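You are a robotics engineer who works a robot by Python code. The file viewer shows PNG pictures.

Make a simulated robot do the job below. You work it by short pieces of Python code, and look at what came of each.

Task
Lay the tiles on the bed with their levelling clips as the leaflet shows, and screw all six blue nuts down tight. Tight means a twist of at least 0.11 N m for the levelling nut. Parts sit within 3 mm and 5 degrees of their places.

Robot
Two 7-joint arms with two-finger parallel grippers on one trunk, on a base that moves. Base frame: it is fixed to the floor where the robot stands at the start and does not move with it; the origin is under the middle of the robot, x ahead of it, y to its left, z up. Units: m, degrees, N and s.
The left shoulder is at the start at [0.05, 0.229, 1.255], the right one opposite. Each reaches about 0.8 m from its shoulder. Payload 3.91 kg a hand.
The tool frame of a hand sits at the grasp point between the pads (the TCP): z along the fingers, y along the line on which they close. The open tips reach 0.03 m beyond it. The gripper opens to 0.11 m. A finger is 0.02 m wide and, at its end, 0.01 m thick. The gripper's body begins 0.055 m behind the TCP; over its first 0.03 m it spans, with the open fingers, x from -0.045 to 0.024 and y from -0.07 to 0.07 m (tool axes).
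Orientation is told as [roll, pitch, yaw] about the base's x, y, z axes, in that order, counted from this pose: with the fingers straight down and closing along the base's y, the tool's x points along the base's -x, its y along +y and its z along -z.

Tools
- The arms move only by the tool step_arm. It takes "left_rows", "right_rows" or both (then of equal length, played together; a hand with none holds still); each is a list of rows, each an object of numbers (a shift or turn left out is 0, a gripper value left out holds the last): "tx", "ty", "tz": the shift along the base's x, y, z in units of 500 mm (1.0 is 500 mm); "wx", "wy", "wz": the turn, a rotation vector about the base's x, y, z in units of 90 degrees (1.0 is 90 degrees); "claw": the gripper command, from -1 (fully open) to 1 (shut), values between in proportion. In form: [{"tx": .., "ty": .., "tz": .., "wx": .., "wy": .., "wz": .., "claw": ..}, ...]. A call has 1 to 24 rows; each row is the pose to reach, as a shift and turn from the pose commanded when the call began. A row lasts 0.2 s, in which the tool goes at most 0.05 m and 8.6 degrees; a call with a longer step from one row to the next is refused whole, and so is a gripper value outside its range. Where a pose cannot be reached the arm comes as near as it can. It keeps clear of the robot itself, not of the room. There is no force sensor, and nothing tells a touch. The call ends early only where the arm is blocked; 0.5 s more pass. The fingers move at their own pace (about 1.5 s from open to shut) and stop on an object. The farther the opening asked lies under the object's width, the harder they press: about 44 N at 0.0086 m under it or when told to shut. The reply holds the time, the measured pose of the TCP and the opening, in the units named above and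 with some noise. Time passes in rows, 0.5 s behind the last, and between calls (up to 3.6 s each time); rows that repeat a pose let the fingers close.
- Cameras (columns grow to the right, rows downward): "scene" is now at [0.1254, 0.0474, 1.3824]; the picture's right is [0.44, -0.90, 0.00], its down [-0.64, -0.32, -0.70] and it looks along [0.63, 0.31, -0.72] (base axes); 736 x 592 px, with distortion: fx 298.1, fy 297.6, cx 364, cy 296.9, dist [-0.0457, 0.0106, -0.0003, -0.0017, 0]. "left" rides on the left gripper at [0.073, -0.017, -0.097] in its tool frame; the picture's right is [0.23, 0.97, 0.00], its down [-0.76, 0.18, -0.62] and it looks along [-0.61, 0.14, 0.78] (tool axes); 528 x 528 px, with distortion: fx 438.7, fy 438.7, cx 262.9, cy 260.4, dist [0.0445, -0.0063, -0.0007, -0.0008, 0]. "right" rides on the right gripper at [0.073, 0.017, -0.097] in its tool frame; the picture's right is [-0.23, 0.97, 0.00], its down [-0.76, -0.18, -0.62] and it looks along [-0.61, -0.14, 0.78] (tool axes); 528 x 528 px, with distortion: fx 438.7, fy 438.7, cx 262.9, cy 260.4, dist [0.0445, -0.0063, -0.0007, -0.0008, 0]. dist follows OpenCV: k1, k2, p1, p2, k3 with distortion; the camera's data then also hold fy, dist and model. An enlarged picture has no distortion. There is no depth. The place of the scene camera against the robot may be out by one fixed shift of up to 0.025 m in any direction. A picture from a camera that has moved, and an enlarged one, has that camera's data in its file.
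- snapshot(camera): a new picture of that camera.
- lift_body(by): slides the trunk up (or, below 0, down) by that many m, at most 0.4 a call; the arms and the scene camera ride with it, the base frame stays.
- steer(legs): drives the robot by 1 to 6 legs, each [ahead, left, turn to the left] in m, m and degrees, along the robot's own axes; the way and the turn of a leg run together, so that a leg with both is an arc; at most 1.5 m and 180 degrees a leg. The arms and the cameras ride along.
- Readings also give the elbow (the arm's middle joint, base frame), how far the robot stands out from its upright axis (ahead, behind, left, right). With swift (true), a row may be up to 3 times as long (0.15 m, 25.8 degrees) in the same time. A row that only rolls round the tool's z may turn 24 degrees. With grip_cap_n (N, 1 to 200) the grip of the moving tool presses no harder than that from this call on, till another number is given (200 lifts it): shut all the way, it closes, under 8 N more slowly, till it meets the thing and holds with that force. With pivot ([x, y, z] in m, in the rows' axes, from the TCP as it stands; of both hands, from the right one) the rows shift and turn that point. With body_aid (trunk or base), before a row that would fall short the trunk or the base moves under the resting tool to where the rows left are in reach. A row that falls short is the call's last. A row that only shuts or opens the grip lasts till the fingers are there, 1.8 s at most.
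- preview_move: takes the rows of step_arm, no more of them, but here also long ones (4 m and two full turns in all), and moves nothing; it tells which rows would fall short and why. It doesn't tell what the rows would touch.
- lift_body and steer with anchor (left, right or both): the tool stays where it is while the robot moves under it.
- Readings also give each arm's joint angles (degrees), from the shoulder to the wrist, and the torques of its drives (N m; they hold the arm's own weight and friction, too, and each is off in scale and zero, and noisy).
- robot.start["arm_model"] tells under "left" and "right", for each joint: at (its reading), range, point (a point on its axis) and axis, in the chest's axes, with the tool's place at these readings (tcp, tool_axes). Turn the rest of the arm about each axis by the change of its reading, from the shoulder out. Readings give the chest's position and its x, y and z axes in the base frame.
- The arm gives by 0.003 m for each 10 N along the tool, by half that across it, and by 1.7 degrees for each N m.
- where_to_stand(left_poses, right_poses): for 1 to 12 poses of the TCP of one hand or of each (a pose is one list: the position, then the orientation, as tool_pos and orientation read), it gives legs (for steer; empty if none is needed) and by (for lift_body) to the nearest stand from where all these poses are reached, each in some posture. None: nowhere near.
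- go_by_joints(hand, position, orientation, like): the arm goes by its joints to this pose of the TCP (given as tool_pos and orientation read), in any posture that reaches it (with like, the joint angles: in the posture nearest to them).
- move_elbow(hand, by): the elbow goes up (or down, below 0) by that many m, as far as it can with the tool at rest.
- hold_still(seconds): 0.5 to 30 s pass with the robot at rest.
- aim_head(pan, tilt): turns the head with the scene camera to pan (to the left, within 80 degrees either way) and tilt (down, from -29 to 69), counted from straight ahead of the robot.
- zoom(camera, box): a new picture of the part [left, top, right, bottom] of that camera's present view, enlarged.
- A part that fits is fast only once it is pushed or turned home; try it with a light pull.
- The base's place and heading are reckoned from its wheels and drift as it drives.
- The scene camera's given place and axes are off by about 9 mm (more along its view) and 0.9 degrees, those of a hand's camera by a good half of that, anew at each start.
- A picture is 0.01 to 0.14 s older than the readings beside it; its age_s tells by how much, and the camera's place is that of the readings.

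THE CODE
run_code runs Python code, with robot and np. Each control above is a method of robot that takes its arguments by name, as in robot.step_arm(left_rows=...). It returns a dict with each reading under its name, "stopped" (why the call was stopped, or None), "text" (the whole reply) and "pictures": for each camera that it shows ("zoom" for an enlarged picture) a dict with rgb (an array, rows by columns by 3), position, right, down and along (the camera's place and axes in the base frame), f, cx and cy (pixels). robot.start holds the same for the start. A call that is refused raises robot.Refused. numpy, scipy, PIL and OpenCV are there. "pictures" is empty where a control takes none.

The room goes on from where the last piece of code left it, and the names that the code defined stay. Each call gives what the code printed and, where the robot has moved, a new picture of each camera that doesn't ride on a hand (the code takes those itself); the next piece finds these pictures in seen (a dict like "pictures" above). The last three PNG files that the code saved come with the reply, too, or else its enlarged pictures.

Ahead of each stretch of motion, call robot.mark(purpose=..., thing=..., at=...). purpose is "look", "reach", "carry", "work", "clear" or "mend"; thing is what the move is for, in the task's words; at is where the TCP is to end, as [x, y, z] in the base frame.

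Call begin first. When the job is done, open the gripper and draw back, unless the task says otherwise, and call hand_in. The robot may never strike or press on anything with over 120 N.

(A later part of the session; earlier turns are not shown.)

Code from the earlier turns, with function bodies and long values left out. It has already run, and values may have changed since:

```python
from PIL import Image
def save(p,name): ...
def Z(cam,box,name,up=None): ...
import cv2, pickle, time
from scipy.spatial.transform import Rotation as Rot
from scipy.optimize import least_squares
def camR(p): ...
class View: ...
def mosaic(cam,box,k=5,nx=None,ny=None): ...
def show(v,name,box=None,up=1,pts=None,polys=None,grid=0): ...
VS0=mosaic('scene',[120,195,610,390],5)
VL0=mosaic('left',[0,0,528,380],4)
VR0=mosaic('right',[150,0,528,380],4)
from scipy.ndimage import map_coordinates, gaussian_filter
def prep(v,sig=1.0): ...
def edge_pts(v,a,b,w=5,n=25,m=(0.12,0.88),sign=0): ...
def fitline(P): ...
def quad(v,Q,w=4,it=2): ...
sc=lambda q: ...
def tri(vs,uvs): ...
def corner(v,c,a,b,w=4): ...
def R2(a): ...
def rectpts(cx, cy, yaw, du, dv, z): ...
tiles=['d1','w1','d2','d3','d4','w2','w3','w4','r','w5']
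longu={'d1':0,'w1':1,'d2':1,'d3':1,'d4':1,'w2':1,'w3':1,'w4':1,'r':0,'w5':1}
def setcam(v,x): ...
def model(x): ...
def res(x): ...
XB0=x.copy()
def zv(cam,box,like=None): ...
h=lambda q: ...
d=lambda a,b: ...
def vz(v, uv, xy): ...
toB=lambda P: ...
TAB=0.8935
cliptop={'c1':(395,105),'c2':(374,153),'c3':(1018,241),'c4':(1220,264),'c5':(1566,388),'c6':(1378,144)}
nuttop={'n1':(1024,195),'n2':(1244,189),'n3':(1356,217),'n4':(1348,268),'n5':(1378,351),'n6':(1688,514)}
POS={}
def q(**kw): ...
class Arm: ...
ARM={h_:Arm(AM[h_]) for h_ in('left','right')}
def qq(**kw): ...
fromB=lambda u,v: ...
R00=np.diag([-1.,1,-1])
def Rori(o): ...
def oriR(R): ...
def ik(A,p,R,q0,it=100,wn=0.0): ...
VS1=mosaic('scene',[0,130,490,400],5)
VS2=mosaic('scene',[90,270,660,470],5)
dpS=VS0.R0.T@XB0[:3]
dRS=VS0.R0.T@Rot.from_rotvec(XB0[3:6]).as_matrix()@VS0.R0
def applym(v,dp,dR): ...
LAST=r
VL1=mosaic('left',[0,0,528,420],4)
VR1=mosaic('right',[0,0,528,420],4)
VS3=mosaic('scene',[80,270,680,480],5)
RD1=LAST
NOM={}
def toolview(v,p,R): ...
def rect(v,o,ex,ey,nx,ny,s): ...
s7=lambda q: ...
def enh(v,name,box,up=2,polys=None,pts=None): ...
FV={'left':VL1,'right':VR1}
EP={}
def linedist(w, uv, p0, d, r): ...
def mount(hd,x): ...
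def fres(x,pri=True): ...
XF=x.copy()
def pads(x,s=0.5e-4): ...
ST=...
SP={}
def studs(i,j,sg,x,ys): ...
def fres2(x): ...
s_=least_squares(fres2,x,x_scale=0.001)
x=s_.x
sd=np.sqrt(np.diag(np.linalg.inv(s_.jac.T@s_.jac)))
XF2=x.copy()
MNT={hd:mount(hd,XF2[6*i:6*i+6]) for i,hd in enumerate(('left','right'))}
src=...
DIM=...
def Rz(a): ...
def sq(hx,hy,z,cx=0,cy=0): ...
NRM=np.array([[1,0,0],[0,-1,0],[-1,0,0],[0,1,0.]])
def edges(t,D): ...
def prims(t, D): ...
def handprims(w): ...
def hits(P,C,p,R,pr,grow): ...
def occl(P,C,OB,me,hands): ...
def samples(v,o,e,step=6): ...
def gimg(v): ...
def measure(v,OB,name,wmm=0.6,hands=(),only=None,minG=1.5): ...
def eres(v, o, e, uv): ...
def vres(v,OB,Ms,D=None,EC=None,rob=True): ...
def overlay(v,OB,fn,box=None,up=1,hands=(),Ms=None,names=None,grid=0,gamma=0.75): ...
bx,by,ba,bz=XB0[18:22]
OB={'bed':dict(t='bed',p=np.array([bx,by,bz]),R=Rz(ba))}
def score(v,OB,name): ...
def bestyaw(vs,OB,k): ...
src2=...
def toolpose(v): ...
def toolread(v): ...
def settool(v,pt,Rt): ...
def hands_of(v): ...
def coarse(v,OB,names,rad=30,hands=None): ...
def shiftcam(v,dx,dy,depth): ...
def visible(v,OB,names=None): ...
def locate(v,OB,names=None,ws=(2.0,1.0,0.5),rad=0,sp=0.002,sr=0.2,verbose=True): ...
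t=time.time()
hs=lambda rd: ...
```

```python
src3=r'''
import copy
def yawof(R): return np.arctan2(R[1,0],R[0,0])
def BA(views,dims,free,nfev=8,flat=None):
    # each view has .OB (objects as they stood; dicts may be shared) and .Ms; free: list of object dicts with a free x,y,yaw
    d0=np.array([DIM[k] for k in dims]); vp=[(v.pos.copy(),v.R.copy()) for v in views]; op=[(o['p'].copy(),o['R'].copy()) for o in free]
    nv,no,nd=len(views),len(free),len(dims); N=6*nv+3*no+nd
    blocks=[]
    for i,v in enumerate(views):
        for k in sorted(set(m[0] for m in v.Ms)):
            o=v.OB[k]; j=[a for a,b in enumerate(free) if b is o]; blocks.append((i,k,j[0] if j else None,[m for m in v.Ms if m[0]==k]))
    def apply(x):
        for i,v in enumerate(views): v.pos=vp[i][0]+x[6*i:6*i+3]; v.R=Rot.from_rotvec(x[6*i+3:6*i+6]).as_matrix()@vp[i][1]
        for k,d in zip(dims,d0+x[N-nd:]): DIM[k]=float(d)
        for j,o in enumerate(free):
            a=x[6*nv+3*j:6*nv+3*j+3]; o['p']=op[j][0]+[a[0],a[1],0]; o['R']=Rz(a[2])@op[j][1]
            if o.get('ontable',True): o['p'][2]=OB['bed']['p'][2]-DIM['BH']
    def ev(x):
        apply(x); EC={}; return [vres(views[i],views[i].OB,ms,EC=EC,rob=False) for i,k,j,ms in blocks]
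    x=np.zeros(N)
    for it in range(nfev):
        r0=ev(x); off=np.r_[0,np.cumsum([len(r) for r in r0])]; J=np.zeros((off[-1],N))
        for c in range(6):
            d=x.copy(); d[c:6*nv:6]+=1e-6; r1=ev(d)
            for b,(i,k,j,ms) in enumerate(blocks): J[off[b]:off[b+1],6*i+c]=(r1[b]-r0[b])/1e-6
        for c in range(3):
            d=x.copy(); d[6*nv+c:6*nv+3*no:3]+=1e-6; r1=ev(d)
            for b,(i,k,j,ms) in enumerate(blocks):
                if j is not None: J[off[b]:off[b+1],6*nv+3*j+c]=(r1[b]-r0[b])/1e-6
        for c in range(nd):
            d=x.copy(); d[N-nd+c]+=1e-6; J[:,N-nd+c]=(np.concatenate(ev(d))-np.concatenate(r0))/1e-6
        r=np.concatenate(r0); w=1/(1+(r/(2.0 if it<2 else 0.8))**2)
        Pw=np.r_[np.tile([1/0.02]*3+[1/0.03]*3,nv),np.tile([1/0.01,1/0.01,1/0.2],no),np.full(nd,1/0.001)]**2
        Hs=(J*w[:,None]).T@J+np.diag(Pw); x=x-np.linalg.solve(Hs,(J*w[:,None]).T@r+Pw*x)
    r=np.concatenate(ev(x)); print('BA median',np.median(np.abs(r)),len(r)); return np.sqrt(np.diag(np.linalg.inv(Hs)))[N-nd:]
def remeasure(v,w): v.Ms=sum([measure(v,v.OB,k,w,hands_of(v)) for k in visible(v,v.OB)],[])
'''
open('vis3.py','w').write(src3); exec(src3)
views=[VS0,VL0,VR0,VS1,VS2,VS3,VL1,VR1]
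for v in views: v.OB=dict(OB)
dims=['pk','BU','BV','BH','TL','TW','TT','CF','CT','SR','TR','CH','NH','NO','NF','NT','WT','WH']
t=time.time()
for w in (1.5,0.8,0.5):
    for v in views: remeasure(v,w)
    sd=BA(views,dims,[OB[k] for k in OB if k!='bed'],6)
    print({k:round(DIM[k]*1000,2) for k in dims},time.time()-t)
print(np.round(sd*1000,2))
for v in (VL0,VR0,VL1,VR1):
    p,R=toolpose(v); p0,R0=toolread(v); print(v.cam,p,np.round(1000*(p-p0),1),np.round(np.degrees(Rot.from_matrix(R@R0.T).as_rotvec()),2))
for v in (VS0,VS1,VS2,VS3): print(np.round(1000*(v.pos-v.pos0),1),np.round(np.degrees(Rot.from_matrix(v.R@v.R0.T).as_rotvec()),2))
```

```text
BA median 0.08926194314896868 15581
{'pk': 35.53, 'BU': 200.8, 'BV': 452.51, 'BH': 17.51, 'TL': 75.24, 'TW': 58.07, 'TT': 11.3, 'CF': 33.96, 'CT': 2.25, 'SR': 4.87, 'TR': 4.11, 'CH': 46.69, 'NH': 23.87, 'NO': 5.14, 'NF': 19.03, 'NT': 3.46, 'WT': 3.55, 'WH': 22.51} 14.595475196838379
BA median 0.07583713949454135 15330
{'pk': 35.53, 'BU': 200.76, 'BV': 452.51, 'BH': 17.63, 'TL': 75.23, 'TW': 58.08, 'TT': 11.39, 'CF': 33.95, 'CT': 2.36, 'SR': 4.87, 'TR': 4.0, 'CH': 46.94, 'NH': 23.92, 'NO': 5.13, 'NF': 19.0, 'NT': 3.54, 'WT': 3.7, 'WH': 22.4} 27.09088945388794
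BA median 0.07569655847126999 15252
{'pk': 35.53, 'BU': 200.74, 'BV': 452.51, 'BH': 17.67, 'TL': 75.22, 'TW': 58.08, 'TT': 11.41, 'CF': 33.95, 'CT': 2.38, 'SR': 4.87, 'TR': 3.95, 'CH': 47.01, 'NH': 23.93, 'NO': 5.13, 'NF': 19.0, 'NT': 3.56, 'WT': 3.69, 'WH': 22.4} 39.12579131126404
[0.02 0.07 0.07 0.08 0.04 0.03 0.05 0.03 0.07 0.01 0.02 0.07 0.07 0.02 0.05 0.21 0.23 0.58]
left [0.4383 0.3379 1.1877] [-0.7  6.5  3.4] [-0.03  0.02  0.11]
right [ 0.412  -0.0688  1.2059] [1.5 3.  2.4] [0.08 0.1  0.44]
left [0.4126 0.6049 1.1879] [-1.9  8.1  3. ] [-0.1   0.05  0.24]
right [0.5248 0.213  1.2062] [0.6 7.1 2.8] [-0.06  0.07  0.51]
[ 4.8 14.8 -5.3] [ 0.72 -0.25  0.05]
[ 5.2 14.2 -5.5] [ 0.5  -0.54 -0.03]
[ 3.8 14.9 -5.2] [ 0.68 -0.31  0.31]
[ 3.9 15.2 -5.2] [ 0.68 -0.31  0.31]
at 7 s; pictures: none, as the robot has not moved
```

```python
def simil(s,a,c0,c1,views=()):  # p -> c1 + s*Rz(a)(p-c0)
    f=lambda p:np.array(c1)+s*Rz(a)@(p-c0); done=set()
    for D_ in [OB]+[v.OB for v in views if hasattr(v,'OB')]:
        for o in D_.values():
            if id(o) not in done: o['p']=f(o['p']); o['R']=Rz(a)@o['R']; done.add(id(o))
    for k in DIM: DIM[k]*=s
    for v in views: v.pos=f(v.pos); v.R=Rz(a)@v.R
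DIM['RH']=0.0133; DIM['S0']=0.0175; DIM['S1']=0.045; DIM['NW']=0.0173
c0=(toolpose(VL1)[0]+toolpose(VR1)[0])/2
c1=(toolread(VL1)[0]+toolread(VR1)[0]+np.array(RD1['left_tool_pos'])+np.array(RD1['right_tool_pos']))/4
simil(0.998,np.radians(-0.38),c0,c1,views)
for v in (VL1,VR1):
    p,R=toolpose(v); p0,R0=toolread(v); print(v.cam,p,np.round(1000*(p-p0),1),np.round(np.degrees(Rot.from_matrix(R@R0.T).as_rotvec()),2))
print(OB['bed'],np.degrees(yawof(OB['bed']['R'])))
dpS=VS3.R0.T@(VS3.pos-VS3.pos0); dRS=VS3.R0.T@VS3.R
src4=r'''
def BP(u,v,z=0): return OB['bed']['p']+OB['bed']['R']@[u,v,z]      # z counted from the bed's top
def inB(p): return OB['bed']['R'].T@(np.asarray(p)-OB['bed']['p'])
def yawB(R): return np.degrees(yawof(OB['bed']['R'].T@R))
def RT(yaw,tilt=0): return OB['bed']['R']@Rz(np.radians(yaw))@Rot.from_euler('y',-tilt,degrees=True).as_matrix()@R00
def oriB(R): return oriR(OB['bed']['R'].T@R)
def wrap(a,m=360): return (a+m/2)%m-m/2
def rv(R): return Rot.from_matrix(R).as_rotvec()
def RV(w): return Rot.from_rotvec(w).as_matrix()
def sdist(P,p,R,pr):
    c,hf,cyl=pr; q=(P-p)@R-c
    d=np.c_[np.linalg.norm(q[:,:2],axis=1)-hf[0],np.abs(q[:,2])-hf[2]] if cyl else np.abs(q)-hf
    return np.linalg.norm(np.maximum(d,0),axis=1)+np.minimum(d.max(1),0)
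def surf(pr,st=0.003):
    c,hf,cyl=pr; ax=[np.linspace(-h,h,max(2,int(2*h/st)+1)) for h in hf]; G=np.stack(np.meshgrid(*ax),-1).reshape(-1,3); G=G[(np.abs(G)>=np.array(hf)-1e-9).any(1)]
    if cyl: r=np.linalg.norm(G[:,:2],axis=1); G[:,:2]*=np.minimum(1,hf[0]/np.maximum(r,1e-9))[:,None]
    return G+c
def handpts(hd,w):
    L=[]
    for s in(-1,1): L+=[surf(([0,s*(w/2+0.0055),0.012],[0.01,0.0055,0.018],0)),surf(([0,s*(w/2+0.009),-0.031],[0.0105,0.009,0.025],0),0.005)]
    L+=[surf(([-0.0105,0,-0.085],[0.0345,0.072,0.03],0),0.008),surf((MNT[hd][0]+[0.005,0,-0.01],[0.027,0.025,0.03],0),0.008)]
    return np.concatenate(L)
def clearance(hd,poses,skip=()):
    res={}; held=HELD.get(hd)
    for i,(p,R,w) in enumerate(poses):
        sets={'hand':p+handpts(hd,w)@R.T}
        if held: k,hp,hR=held; sets[k]=p+(hp+np.concatenate([surf(pr) for pr in prims(OB[k]['t'],DIM)])@hR.T)@R.T
        for sn,P in sets.items():
            d={'board':P[:,2].min()-(OB['bed']['p'][2]-DIM['BH'])}
            for k,o in OB.items():
                if (held and k==held[0]) or k in skip: continue
                if o['t']!='bed' and np.linalg.norm(o['p']-p)>0.2: continue
                d[k]=min(sdist(P,o['p'],o['R'],pr).min() for pr in prims(o['t'],DIM))
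            q=(P-OB['bed']['p'])@OB['bed']['R']; d['back']=0.355-q[:,0].max()
            for k,x in d.items():
                if (sn,k) not in res or x<res[sn,k][0]: res[sn,k]=(x,i)
    return ' '.join('%s-%s %.1f@%d'%(a,b,1000*x,i) for (a,b),(x,i) in sorted(res.items(),key=lambda t:t[1][0])[:5])
def curve(pts,n=200):  # Bezier curve
    from scipy.special import comb
    pts=np.array(pts); m=len(pts)-1; t=np.linspace(0,1,n)[:,None]
    return sum(comb(m,i)*t**i*(1-t)**(m-i)*pts[i] for i in range(m+1))
def sstep(t,a=0,b=1): t=np.clip((t-a)/(b-a),0,1); return t*t*(3-2*t)
def plan(p0,R0,w0,p1,R1,w1=None,via=(),rot=(0,1),wid=(0,1),vmax=0.042,amax=8.0,nmin=3,dyaw=None,ease=0.3):
    w1=w0 if w1 is None else w1; P=curve([p0,*via,p1]); t=np.linspace(0,1,len(P)); k=np.clip((t-rot[0])/(rot[1]-rot[0]),0,1); k=0.5*k+0.5*sstep(k)
    if dyaw is None: w=rv(R1@R0.T); Rs=Rot.from_rotvec(k[:,None]*w)*Rot.from_matrix(R0)
    else:
        w=rv(Rz(np.radians(-dyaw))@R1@R0.T); Rs=Rot.from_rotvec(k[:,None]*[0,0,np.radians(dyaw)])*Rot.from_rotvec(k[:,None]*w)*Rot.from_matrix(R0)
    W=w0+(w1-w0)*np.clip((t-wid[0])/(wid[1]-wid[0]),0,1)
    ds=np.maximum(np.linalg.norm(np.diff(P,axis=0),axis=1)/vmax,np.degrees((Rs[1:]*Rs[:-1].inv()).magnitude())/amax)+1e-9; s=np.r_[0,np.cumsum(ds)]
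    T=s[-1]; ramp=min(3.0,max(T,nmin/2)); n=max(nmin,int(np.ceil(T+ramp*0.75))); tt=np.linspace(0,n,n*20+1); vel=np.minimum(1,np.minimum((tt+0.3)/(ramp*0.6+0.3),(n-tt+0.15)/(ramp*0.9+0.15)))
    cs=np.r_[0,np.cumsum((vel[1:]+vel[:-1])/2)]; cs=cs/cs[-1]*T; ti=np.interp(cs[20::20],s,t); out=[]
    for x in ti:
        f=x*(len(P)-1); i=min(int(f),len(P)-2); a=f-i; out.append((P[i]*(1-a)+P[i+1]*a,RV(a*(Rs[i+1]*Rs[i].inv()).as_rotvec())@Rs[i].as_matrix(),W[i]*(1-a)+W[i+1]*a))
    out[-1]=(np.array(p1),R1,w1); return out
def rows_of(hd,poses):
    p0,R0,_=TP[hd]; rows=[]
    for p,R,w in poses:
        d=(p-p0)/0.5; a=rv(R@R0.T)/(np.pi/2)
        rows.append(dict(tx=float(d[0]),ty=float(d[1]),tz=float(d[2]),wx=float(a[0]),wy=float(a[1]),wz=float(a[2]),claw=float(np.clip(1-w/0.055,-1,1))))
    return rows
def preview(hd,poses):
    if len(poses)>24: poses=[poses[int(round(i))] for i in np.linspace(0,len(poses)-1,24)]
    return robot.preview_move(**{hd+'_rows':rows_of(hd,poses)})['text']
def syncheld():
    for hd,hh in HELD.items():
        if hh: k,hp,hR=hh; OB[k]=dict(t=OB[k]['t'],p=TP[hd][0]+TP[hd][1]@hp,R=TP[hd][1]@hR,ontable=False)
LOG=[]
def run(hd,poses,purpose,thing,cap=None,quiet=False,**kw):
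    global LAST
    robot.mark(purpose=purpose,thing=thing,at=[round(float(x),4) for x in poses[-1][0]])
    nch=int(np.ceil(len(poses)/24)); sz=int(np.ceil(len(poses)/nch))
    for i in range(0,len(poses),sz):
        ch=poses[i:i+sz]
        if cap: kw['grip_cap_n']=cap
        r=robot.step_arm(**{hd+'_rows':rows_of(hd,ch)},**kw); LAST=r; TP[hd]=ch[-1]; syncheld(); LOG.append((hd,purpose,TP[hd],{k:v for k,v in r.items() if k!='pictures'}))
        pr=np.array(r[hd+'_tool_pos']); Rr=Rori(r[hd+'_orientation'])
        extra=r['text'].split('head pan, tilt')[-1].split('\n',1)[1:]
        if not quiet or r['stopped'] or extra: print('t',r['time_s'],hd,len(ch),'rows; at',np.round(inB(pr)*1000,1),'read-aim',np.round(OB['bed']['R'].T@(pr-TP[hd][0])*1000,1),np.round(np.degrees(OB['bed']['R'].T@rv(Rr@TP[hd][1].T)),2),'w',r[hd+'_width'],'q',r[hd+'_joint angles'],'tq',r[hd+'_joint torques'],'chest z',r['chest position'][2],r['stopped'] or '',*extra)
        if r['stopped']: raise RuntimeError('stopped: '+str(r['stopped']))
    return r
'''
open('mot.py','w').write(src4); exec(src4)
HELD={'left':None,'right':None}
TP={'left':(*toolpose(VL1),0.11),'right':(*toolpose(VR1),0.11)}
for k in OB: print(k,np.round(inB(OB[k]['p'])*1000,1),round(yawB(OB[k]['R']),1))
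print('chest',inB(RD1['chest position']))
```

```text
left [0.4152 0.5975 1.1846] [ 0.7  0.7 -0.3] [-0.1   0.05 -0.14]
right [0.5245 0.2056 1.2029] [ 0.4 -0.3 -0.6] [-0.06  0.07  0.13]
{'t': 'bed', 'p': array([0.5113, 0.2702, 0.9079]), 'R': array([[ 0.9445, -0.3285,  0.    ],
       [ 0.3285,  0.9445,  0.    ],
       [ 0.    ,  0.    ,  1.    ]])} 19.175382580684836
bed [0. 0. 0.] -0.0
d1 [ 79.  379.1 -17.6] 29.8
w1 [-26.5 334.3 -17.6] 128.8
d2 [216.5 316.8 -17.6] 107.5
d3 [245.  198.1 -17.6] 128.5
d4 [160.7  95.8 -17.6] 120.7
w2 [281.5  52.  -17.6] 76.2
w3 [ 252.7 -133.4  -17.6] 80.8
w4 [ 286.1 -377.1  -17.6] 88.3
r [ 138.  -387.3  -17.6] -40.1
w5 [ -61.9 -298.   -17.6] 70.6
c1 [268.7 425.  -17.6] 37.5
c2 [205.1 411.1 -17.6] 56.2
c3 [149.4 -53.  -17.6] 37.2
c4 [ 139.5 -180.3  -17.6] 61.4
c5 [  48.1 -364.4  -17.6] 63.7
c6 [ 290.1 -299.7  -17.6] 70.3
n1 [234.4 -52.8 -17.6] 40.6
n2 [ 256.3 -207.5  -17.6] 56.0
n3 [ 231.2 -281.6  -17.6] 2.7
n4 [ 173.  -268.3  -17.6] 35.4
n5 [  92.9 -275.1  -17.6] 49.6
n6 [ -17.5 -416.   -17.6] 36.6
chest [-0.4192  0.007   0.3477]
at 7 s; pictures: none, as the robot has not moved
```

```python
def clipgrasp(k,yaw,tilt,hg=0.032):
    R=RT(yaw,tilt); G=OB[k]['p']+[0,0,hg]; return G-0.016*R[:,2],R
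pg,Rg=clipgrasp('c2',17,12)
ph=pg-0.065*Rg[:,2]+[0,0,0.10]; print(ph,oriR(Rg))
CH0=np.array(RD1['chest position']); CHR=np.array(RD1['chest axes']).T
def IK(hd,p,R,q0=None,ch=None,wn=0.0):
    ch=np.array(LAST['chest position']) if ch is None else ch; C=np.array(LAST['chest axes']).T
    q_,e,el=ik(ARM[hd],C.T@(p-ch),C.T@R,LAST[hd+'_joint angles'] if q0 is None else q0,120,wn); return np.round(q_,1),round(e*1000,1),np.round(inB(C@el+ch),3)
qt,e,el=IK('left',ph,Rg,[88,50,-88,70,88,-85,28]); print(qt,e,el)
A=ARM['left']
for t in np.linspace(0,1,9):
    p,R=A.fk(A.at+(qt-A.at)*t); print(np.round(inB(CHR@p+CH0),3),np.round(oriB(CHR@R)))
robot.mark(purpose='reach',thing='first levelling clip',at=[round(float(x),4) for x in ph])
r=robot.go_by_joints(hand='left',position=[float(x) for x in ph],orientation=[float(x) for x in oriR(Rg)],like=[float(x) for x in qt]); LAST=r; print(r['text'])
```

```text
[0.5564 0.7159 1.1015] [ -0.     -12.      36.1754]
[ 92.3  46.5 -87.7  61.   83.2 -83.9  31.3] 0.0 [-0.144  0.449  0.358]
[0.017 0.341 0.277] [ 0. -0.  0.]
[0.008 0.45  0.294] [-3. -6. 16.]
[-0.015  0.529  0.275] [-8. -8. 29.]
[-0.025  0.569  0.227] [-14.  -6.  37.]
[-0.01   0.567  0.171] [-18.  -2.  40.]
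[0.029 0.534 0.129] [-19.   1.  37.]
[0.082 0.486 0.116] [-17.  -0.  31.]
[0.138 0.439 0.137] [-11.  -4.  24.]
[0.189 0.406 0.194] [  0. -12.  17.]
time_s: 11.5
left_tool_pos: [0.5562, 0.716, 1.1011]
left_orientation: [-0.1, -11.8, 36.0]
left_width: 0.1099
left_joint angles: [89.7, 46.2, -82.7, 60.5, 80.4, -85.8, 30.6]
left_joint torques: [14.57, 0.12, 5.81, 0.89, -0.14, 0.03, 0.02]
left_elbow: [0.2289, 0.6444, 1.2579]
right_tool_pos: [0.5246, 0.2067, 1.2025]
right_orientation: [0.1, -0.1, 19.3]
right_width: 0.1101
right_joint angles: [126.9, 25.2, -109.5, 101.7, -57.9, 82.2, -111.5]
right_joint torques: [11.08, 1.39, 5.21, -2.26, 0.27, 0.0, 0.15]
right_elbow: [0.4961, -0.0912, 1.4212]
trunk travel left (down, up): [-0.475, 0.028]
robot x, y, heading: [0.1116, 0.1367, 19.6]
stands out: [0.646, 0.295, 0.501, 0.408]
chest position: [0.1133, 0.139, 1.2559]
chest axes: [[0.9429, 0.3332, -0.0002], [-0.3332, 0.9429, 0.0001], [0.0002, -0.0001, 1.0]]
head pan, tilt: [-0.1, 42.1]
at 12 s; pictures: scene
```

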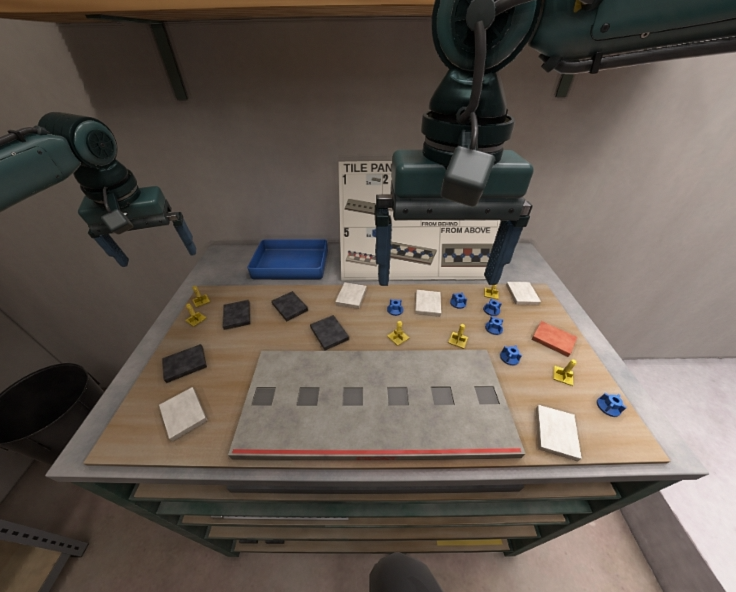

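```python
def look(hd,k=3,box=(0,0,528,400),loc=True,rad=24,names=None,**kw):
    v=mosaic(hd,list(box),k); v.w=LAST[hd+'_width']; v.rd={a:b for a,b in LAST.items() if a!='pictures'}; v.aim=TP[hd]
    settool(v,TP[hd][0],TP[hd][1]); v.OB=dict(OB)
    if loc:
        held=HELD[hd][0] if HELD[hd] else None
        locate(v,OB,[n for n in (names or OB) if n!=held],rad=rad,**kw)
    return v
def adopt(v):
    hd=v.cam; p,R=toolpose(v); pr,Rr=toolread(v); B=OB['bed']['R']
    print('true',np.round(inB(p)*1000,1),np.round(oriB(R),2),'true-aim',np.round(B.T@(p-TP[hd][0])*1000,2),np.round(np.degrees(B.T@rv(R@TP[hd][1].T)),2),'true-read',np.round(B.T@(p-pr)*1000,1),np.round(np.degrees(B.T@rv(R@Rr.T)),2))
    TP[hd]=(p,R,TP[hd][2]); syncheld()
TP['left']=(ph,Rg,0.11)
VL2=look('left',sp=0.003,sr=0.5); adopt(VL2); views.append(VL2)
robot.mark(purpose='reach',thing='first levelling clip',at=[round(float(x),4) for x in ph-[0,0,0.1]])
r=robot.lift_body(by=-0.10); LAST=r; print(r['text'])
for hd in TP: TP[hd]=(TP[hd][0]-[0,0,0.1],*TP[hd][1:])
VL3=look('left',sp=0.003,sr=0.5); adopt(VL3); views.append(VL3)
VR2=look('right',sp=0.003,sr=0.5); adopt(VR2); views.append(VR2)
overlay(VL3,OB,'a.png',up=0.8,hands=hands_of(VL3)); overlay(VR2,OB,'b.png',up=0.8,hands=hands_of(VR2))
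```

```text
located left 14 edges; median 0.030 mm shift [ 0.   0.7 -1.2] rot [-0.23  0.07 -0.23] sd [0.33 0.34 0.34]
true [189.2 406.2 192. ] [ -0.15 -11.81  16.8 ] true-aim [ 0.27  0.08 -1.58] [-0.19  0.14 -0.23] true-read [-1.   0.2 -1.9] [-0.09  0.16 -0.05]
time_s: 13.3
left_tool_pos: [0.5565, 0.7153, 1.0035]
left_orientation: [-0.2, -12.0, 36.1]
left_width: 0.1099
left_joint angles: [90.2, 46.3, -83.5, 60.5, 81.0, -85.5, 30.6]
left_joint torques: [13.64, -0.26, 5.49, 0.74, -0.09, 0.18, 0.03]
left_elbow: [0.2261, 0.6437, 1.156]
right_tool_pos: [0.5242, 0.2072, 1.1029]
right_orientation: [0.1, -0.2, 19.3]
right_width: 0.1101
right_joint angles: [127.0, 25.1, -109.7, 101.7, -57.8, 82.0, -111.6]
right_joint torques: [10.59, 0.6, 4.9, -1.91, 0.12, -0.13, 0.22]
right_elbow: [0.4964, -0.0916, 1.3282]
trunk travel left (down, up): [-0.375, 0.128]
robot x, y, heading: [0.1116, 0.1367, 19.6]
stands out: [0.646, 0.295, 0.501, 0.408]
chest position: [0.1121, 0.1392, 1.1564]
chest axes: [[0.9429, 0.3331, 0.0002], [-0.3331, 0.9429, 0.0], [-0.0002, -0.0001, 1.0]]
head pan, tilt: [-0.1, 42.1]
located left 8 edges; median 0.009 mm shift [-0.   0.3  2.2] rot [-0.06 -0.02  0.04] sd [0.35 0.46 0.34]
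true [189.3 406.5  94.2] [ -0.21 -11.8   16.85] true-aim [0.05 0.29 2.14] [-0.06 -0.    0.04] true-read [-1.1 -0.2 -1. ] [-0.09  0.19 -0.08]
located right 53 edges; median 0.034 mm shift [-0.5 -0.2  0.4] rot [ 0.04 -0.06 -0.  ] sd [0.09 0.1  0.08]
true [ -9.2 -65.3 195.5] [ 0.08 -0.01  0.35] true-aim [-0.44  0.05  0.47] [ 0.02 -0.07 -0.  ] true-read [ 0.5 -1.1 -0.8] [-0.1   0.02  0.22]
at 13 s; pictures: scene, a.png, b.png
```

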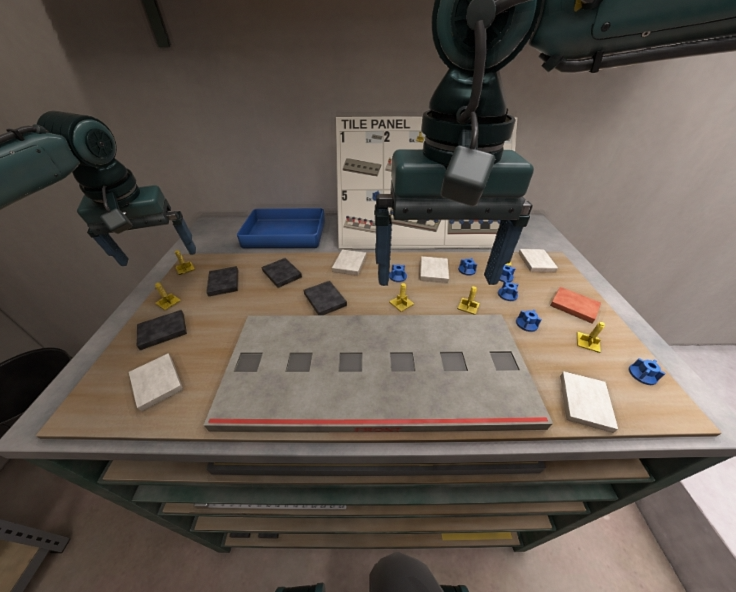

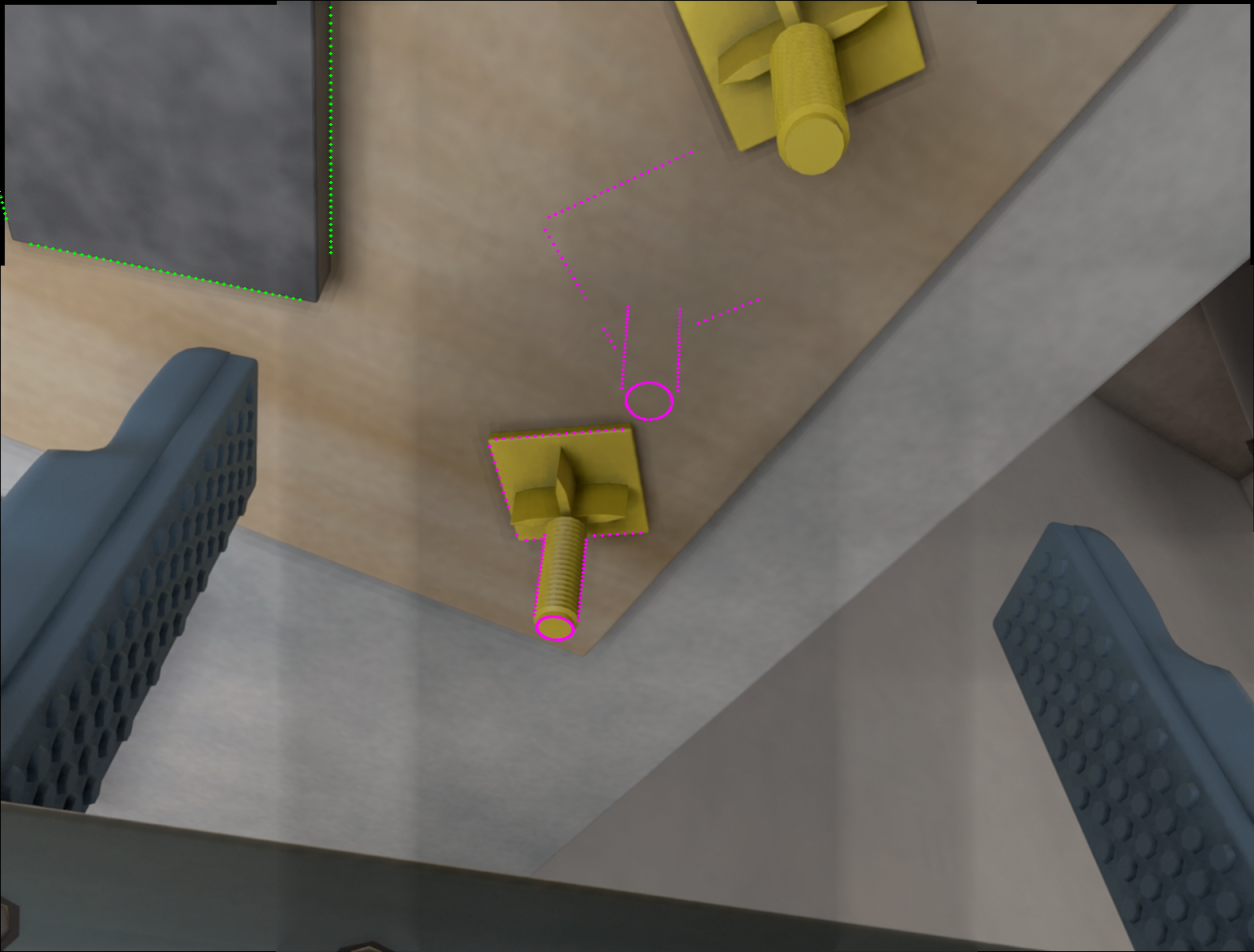

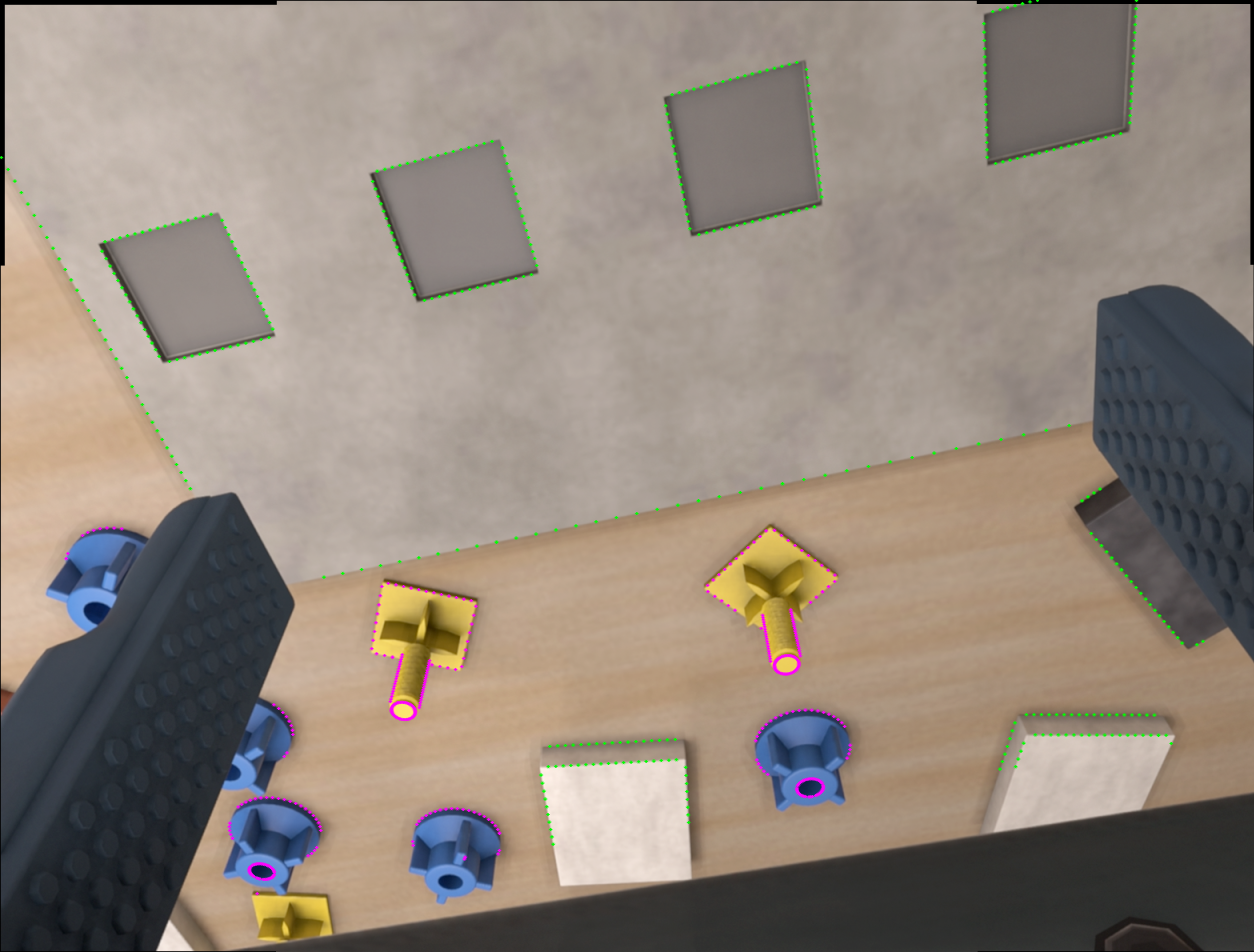

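```python
def handlist(): return [(TP[h_][0],TP[h_][1],LAST[h_+'_width']) for h_ in TP]
def scene(box=(40,235,700,445),k=5,names=None,loc=True,rad=0):
    v=mosaic('scene',list(box),k); applym(v,dpS,dRS); v.hands=handlist(); v.OB=dict(OB)
    if loc: locate(v,OB,names or [n for n in OB if all(not h_ or h_[0]!=n for h_ in HELD.values())],rad=rad,ws=(1.5,0.6))
    return v
def fitobj(vs,k,dof='xyt',ws=(2,1,0.5),OBs=None,verbose=True,sp=0.01,sr=10,hands=None):
    D_=OB if OBs is None else OBs
    o=dict(D_[k]); D_[k]=o; p0,R0=o['p'].copy(),o['R'].copy(); idx={'xyt':[0,1,5],'xyzt':[0,1,2,5],'all':[0,1,2,3,4,5],'xy':[0,1],'zt':[2,5],'xyz':[0,1,2]}[dof]
    for w in ws:
        Ms=[measure(v,D_,k,w,hands_of(v) if hands is None else hands) for v in vs]; pa,Ra=o['p'].copy(),o['R'].copy(); EC={}
        def f(y,rob=True):
            x=np.zeros(6); x[idx]=y; o['p']=pa+x[:3]; o['R']=RV(x[3:])@Ra
            return np.concatenate([vres(v,D_,m,EC=EC,rob=rob) for v,m in zip(vs,Ms)]+[(o['p']-p0)/sp,rv(o['R']@R0.T)/np.radians(sr)])
        y=np.zeros(len(idx))
        if w>0.8: y=least_squares(f,y,x_scale=1e-3,loss='soft_l1',args=(False,),max_nfev=20).x
        s_=least_squares(f,y,x_scale=1e-3,max_nfev=30); f(s_.x)
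    es=[eres(v,o,edges(o['t'],DIM)[i],uv) for v,m in zip(vs,Ms) for n,i,uv in m]; e=np.concatenate(es) if es else np.ones(1)
    sd=np.sqrt(np.diag(np.linalg.inv(s_.jac.T@s_.jac))); B=OB['bed']['R']
    if verbose: print(k,'at',np.round(inB(o['p'])*1000,2),'ori',np.round(Rot.from_matrix(B.T@o['R']).as_euler('xyz',degrees=True),2),'moved',np.round(B.T@(o['p']-p0)*1000,2),np.round(np.degrees(B.T@rv(o['R']@R0.T)),2),'edges',[len(m) for m in Ms],'pts',len(e),'med %.3f'%(1000*np.median(np.abs(e))),'sd',np.round(sd*np.array([1000,1000,1000,57.3,57.3,57.3])[idx],2))
    return o
VS4=scene(); 
overlay(VS4,OB,'a.png',up=0.55); overlay(VL2,OB,'b.png',up=0.6,hands=hands_of(VL2))
```

```text
located scene 125 edges; median 0.043 mm shift [-0.4 -0.2 -0.4] rot [ 0.01 -0.01  0.  ] sd [0.06 0.07 0.07]
at 13 s; pictures: a.png, b.png
```

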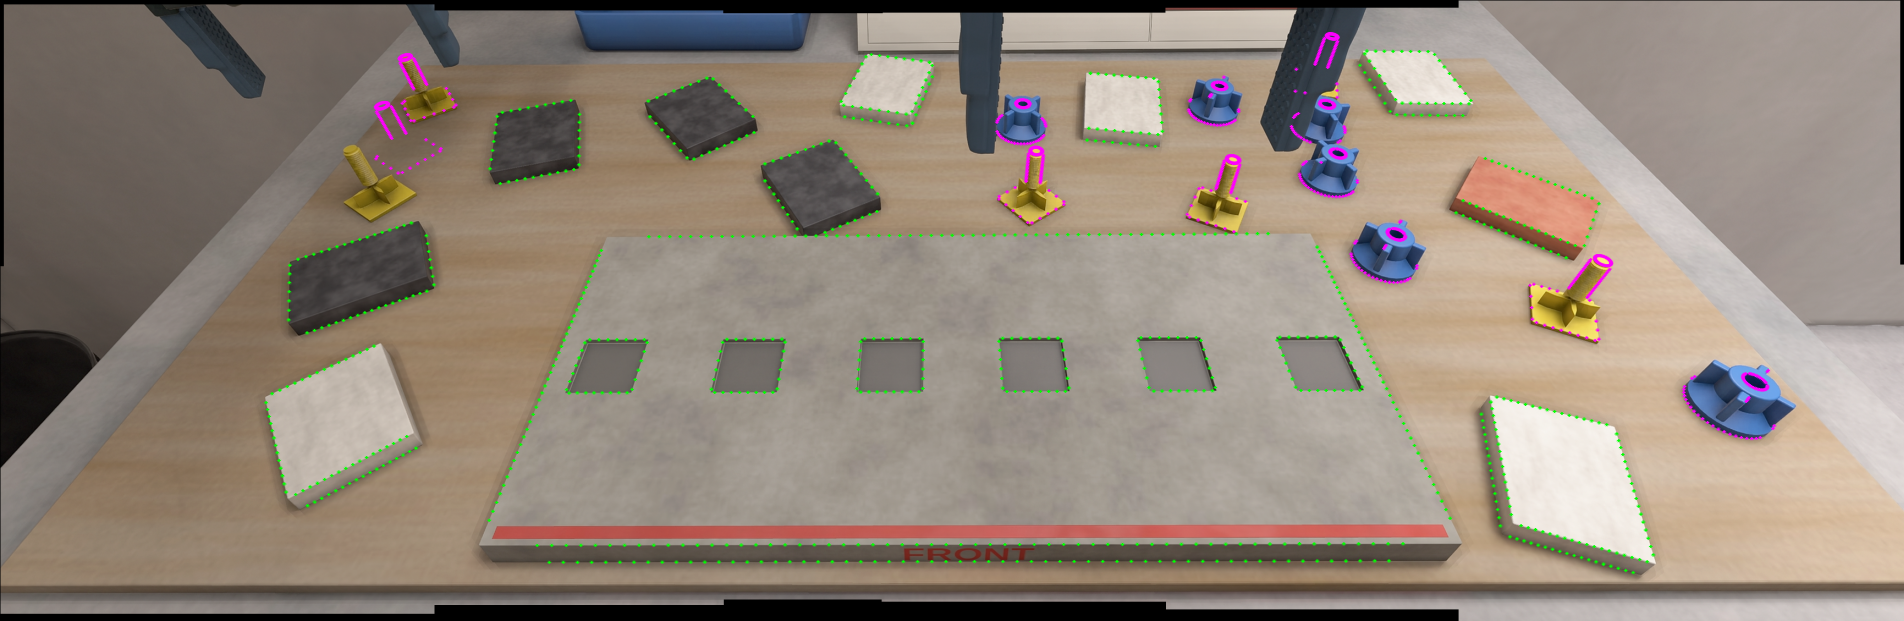

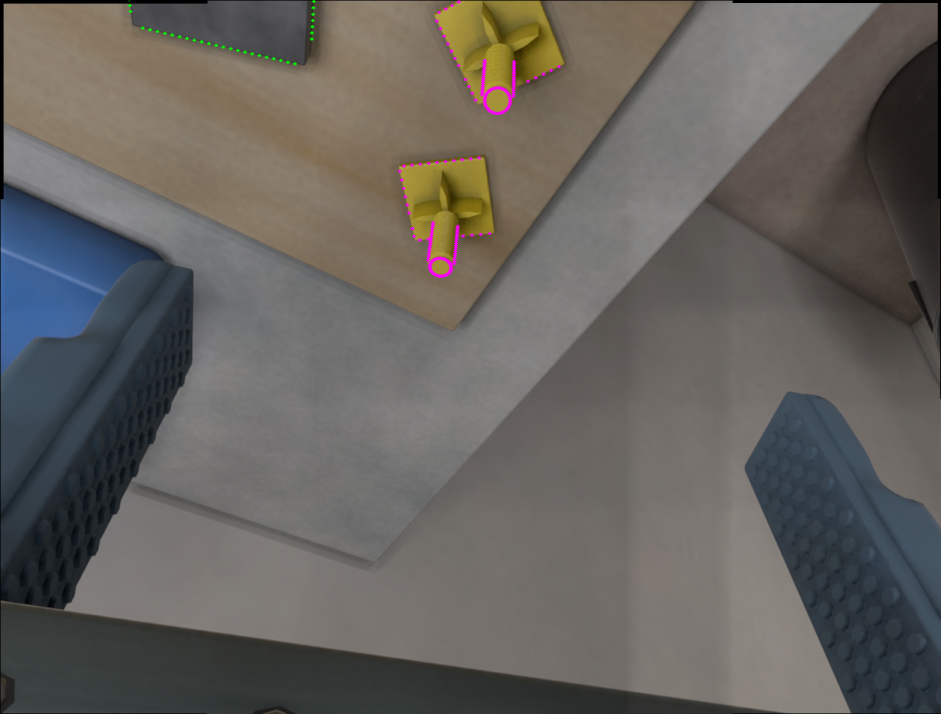

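```python
ZT=OB['bed']['p'][2]-DIM['BH']
OB['c2']=dict(t='clip',p=np.r_[VS4.onz(np.array([352,150])/0.55,ZT+DIM['CH'])[:2],ZT],R=OB['c2']['R'])
bestyaw([VS4,VL3],OB,'c2'); fitobj([VS4,VL3],'c2',ws=(3,1.5,0.5))
for v in (VL3,VS4,VR2): v.OB=dict(OB)
views.append(VS4)
pg,Rg=clipgrasp('c2',15,0)
ps=plan(*TP['left'],pg,Rg,0.04,via=[pg+[0,0,0.045]],rot=(0,0.7),wid=(0,0.5),vmax=0.02,nmin=7)
print(len(ps),clearance('left',ps)); print(preview('left',ps))
run('left',ps,'reach','first levelling clip')
v=look('left',names=['c1','c2','d2','d1'],sp=0.002,sr=0.3); adopt(v); views.append(v)
overlay(v,OB,'a.png',up=0.8,hands=hands_of(v)); print('grasp error',TP['left'][1].T@(pg-TP['left'][0])*1000)
```

```text
c2 at [155.38 408.21 -17.63] ori [ 0.    0.   56.95] moved [1.05 2.52 0.  ] [ 0.    0.   -1.88] edges [5, 6] pts 263 med 0.095 sd [0.03 0.04 0.2 ]
7 hand-c2 10.2@6 hand-board 18.0@6 hand-d1 34.9@6 hand-d2 45.6@6 hand-c1 84.7@6
every row is in reach
t 14.9 left 7 rows; at [155.8 406.6  29.9] read-aim [ 0.4 -1.6 -0.4] [-0.04 -0.22  0.22] w 0.0398 q [83.7, 45.9, -83.4, 57.5, 85.1, -89.2, 26.3] tq [13.43, 0.81, 5.38, -0.01, -0.07, 0.01, -0.05] chest z 1.1564 
located left 10 edges; median 0.105 mm shift [ 2.1  1.4 -0.7] rot [-0.12  0.18 -0.94] sd [0.12 0.23 0.17]
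true [158.2 407.6  29.4] [-0.01  0.21 14.06] true-aim [ 2.82 -0.61 -0.99] [-0.06  0.21 -0.94] true-read [3.2 1.  0. ] [-0.07  0.46 -1.17]
grasp error [ 2.5923  1.277  -0.9829]
at 15 s; pictures: scene, a.png
```

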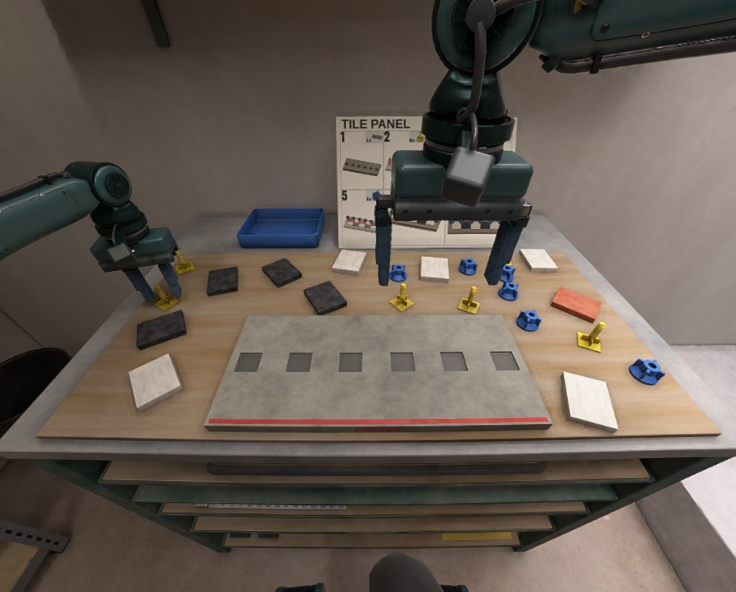

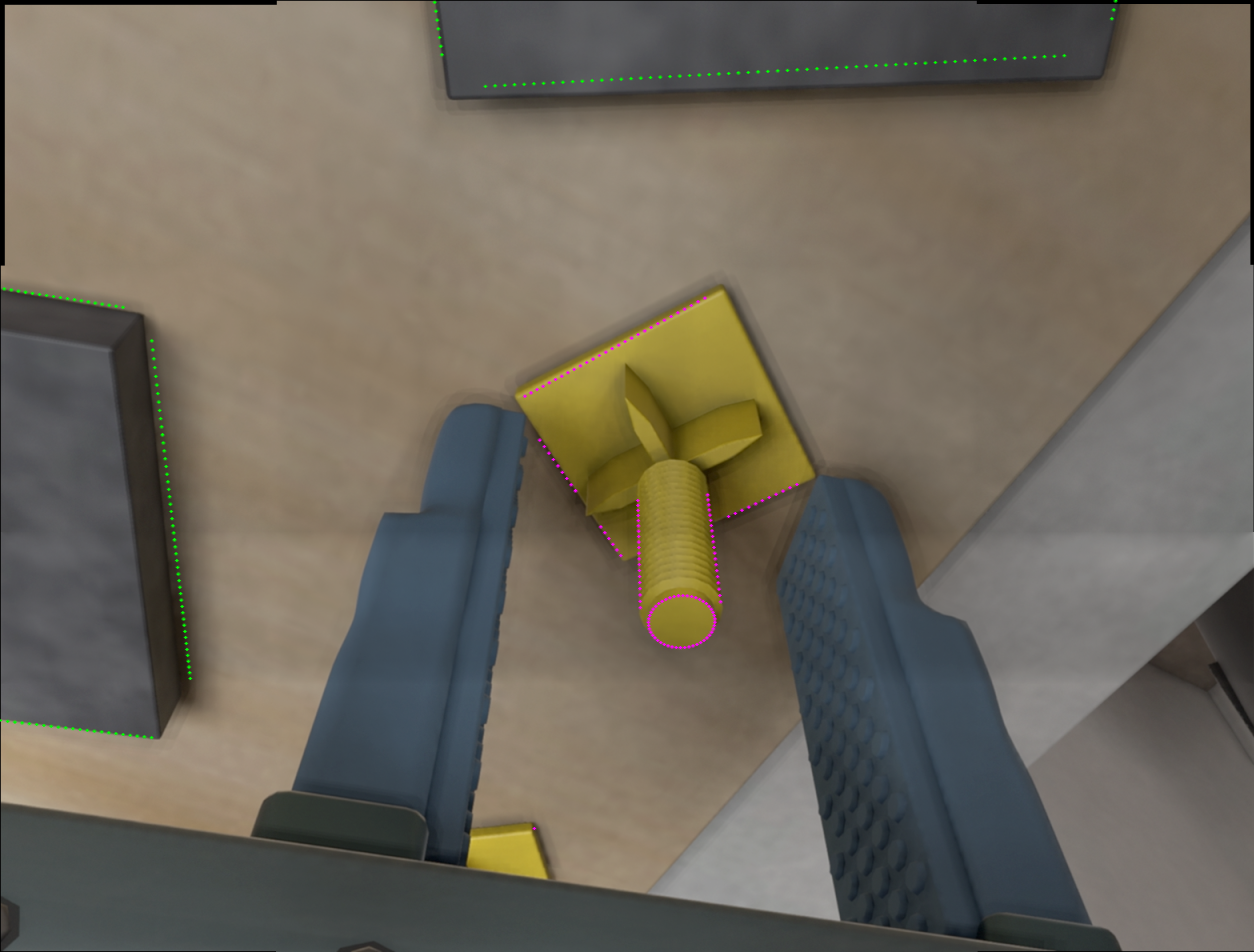

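```python
TP['left']=v.aim; settool(v,*TP['left'][:2])
locate(v,OB,['d1','d2','c1'],rad=20,sp=0.002,sr=0.3); adopt(v)
fitobj([v],'c2',ws=(3,1.5,0.5))
VS5=scene(box=(100,240,330,380),loc=False); VS5.pos=VS4.pos.copy(); VS5.R=VS4.R.copy()
overlay(v,OB,'a.png',up=0.8,hands=hands_of(v)); overlay(VL3,OB,'b.png',up=0.8,hands=hands_of(VL3));overlay(VS5,OB,'c.png',up=1.2,hands=hands_of(VS5))
```

```text
located left 6 edges; median 0.035 mm shift [ 1.4 -0.5 -1.3] rot [0.17 0.06 0.03] sd [0.12 0.49 0.16]
true [156.5 407.6  29.2] [ 0.18 -0.04 15.03] true-aim [ 1.14 -0.6  -1.16] [0.18 0.   0.03] true-read [ 1.5  1.  -0.1] [ 0.17  0.26 -0.2 ]
c2 at [153.53 408.1  -17.63] ori [ 0.    0.   56.08] moved [-1.85 -0.11  0.  ] [ 0.    0.   -0.87] edges [6] pts 182 med 0.057 sd [0.03 0.03 0.2 ]
at 15 s; pictures: a.png, b.png, c.png
```

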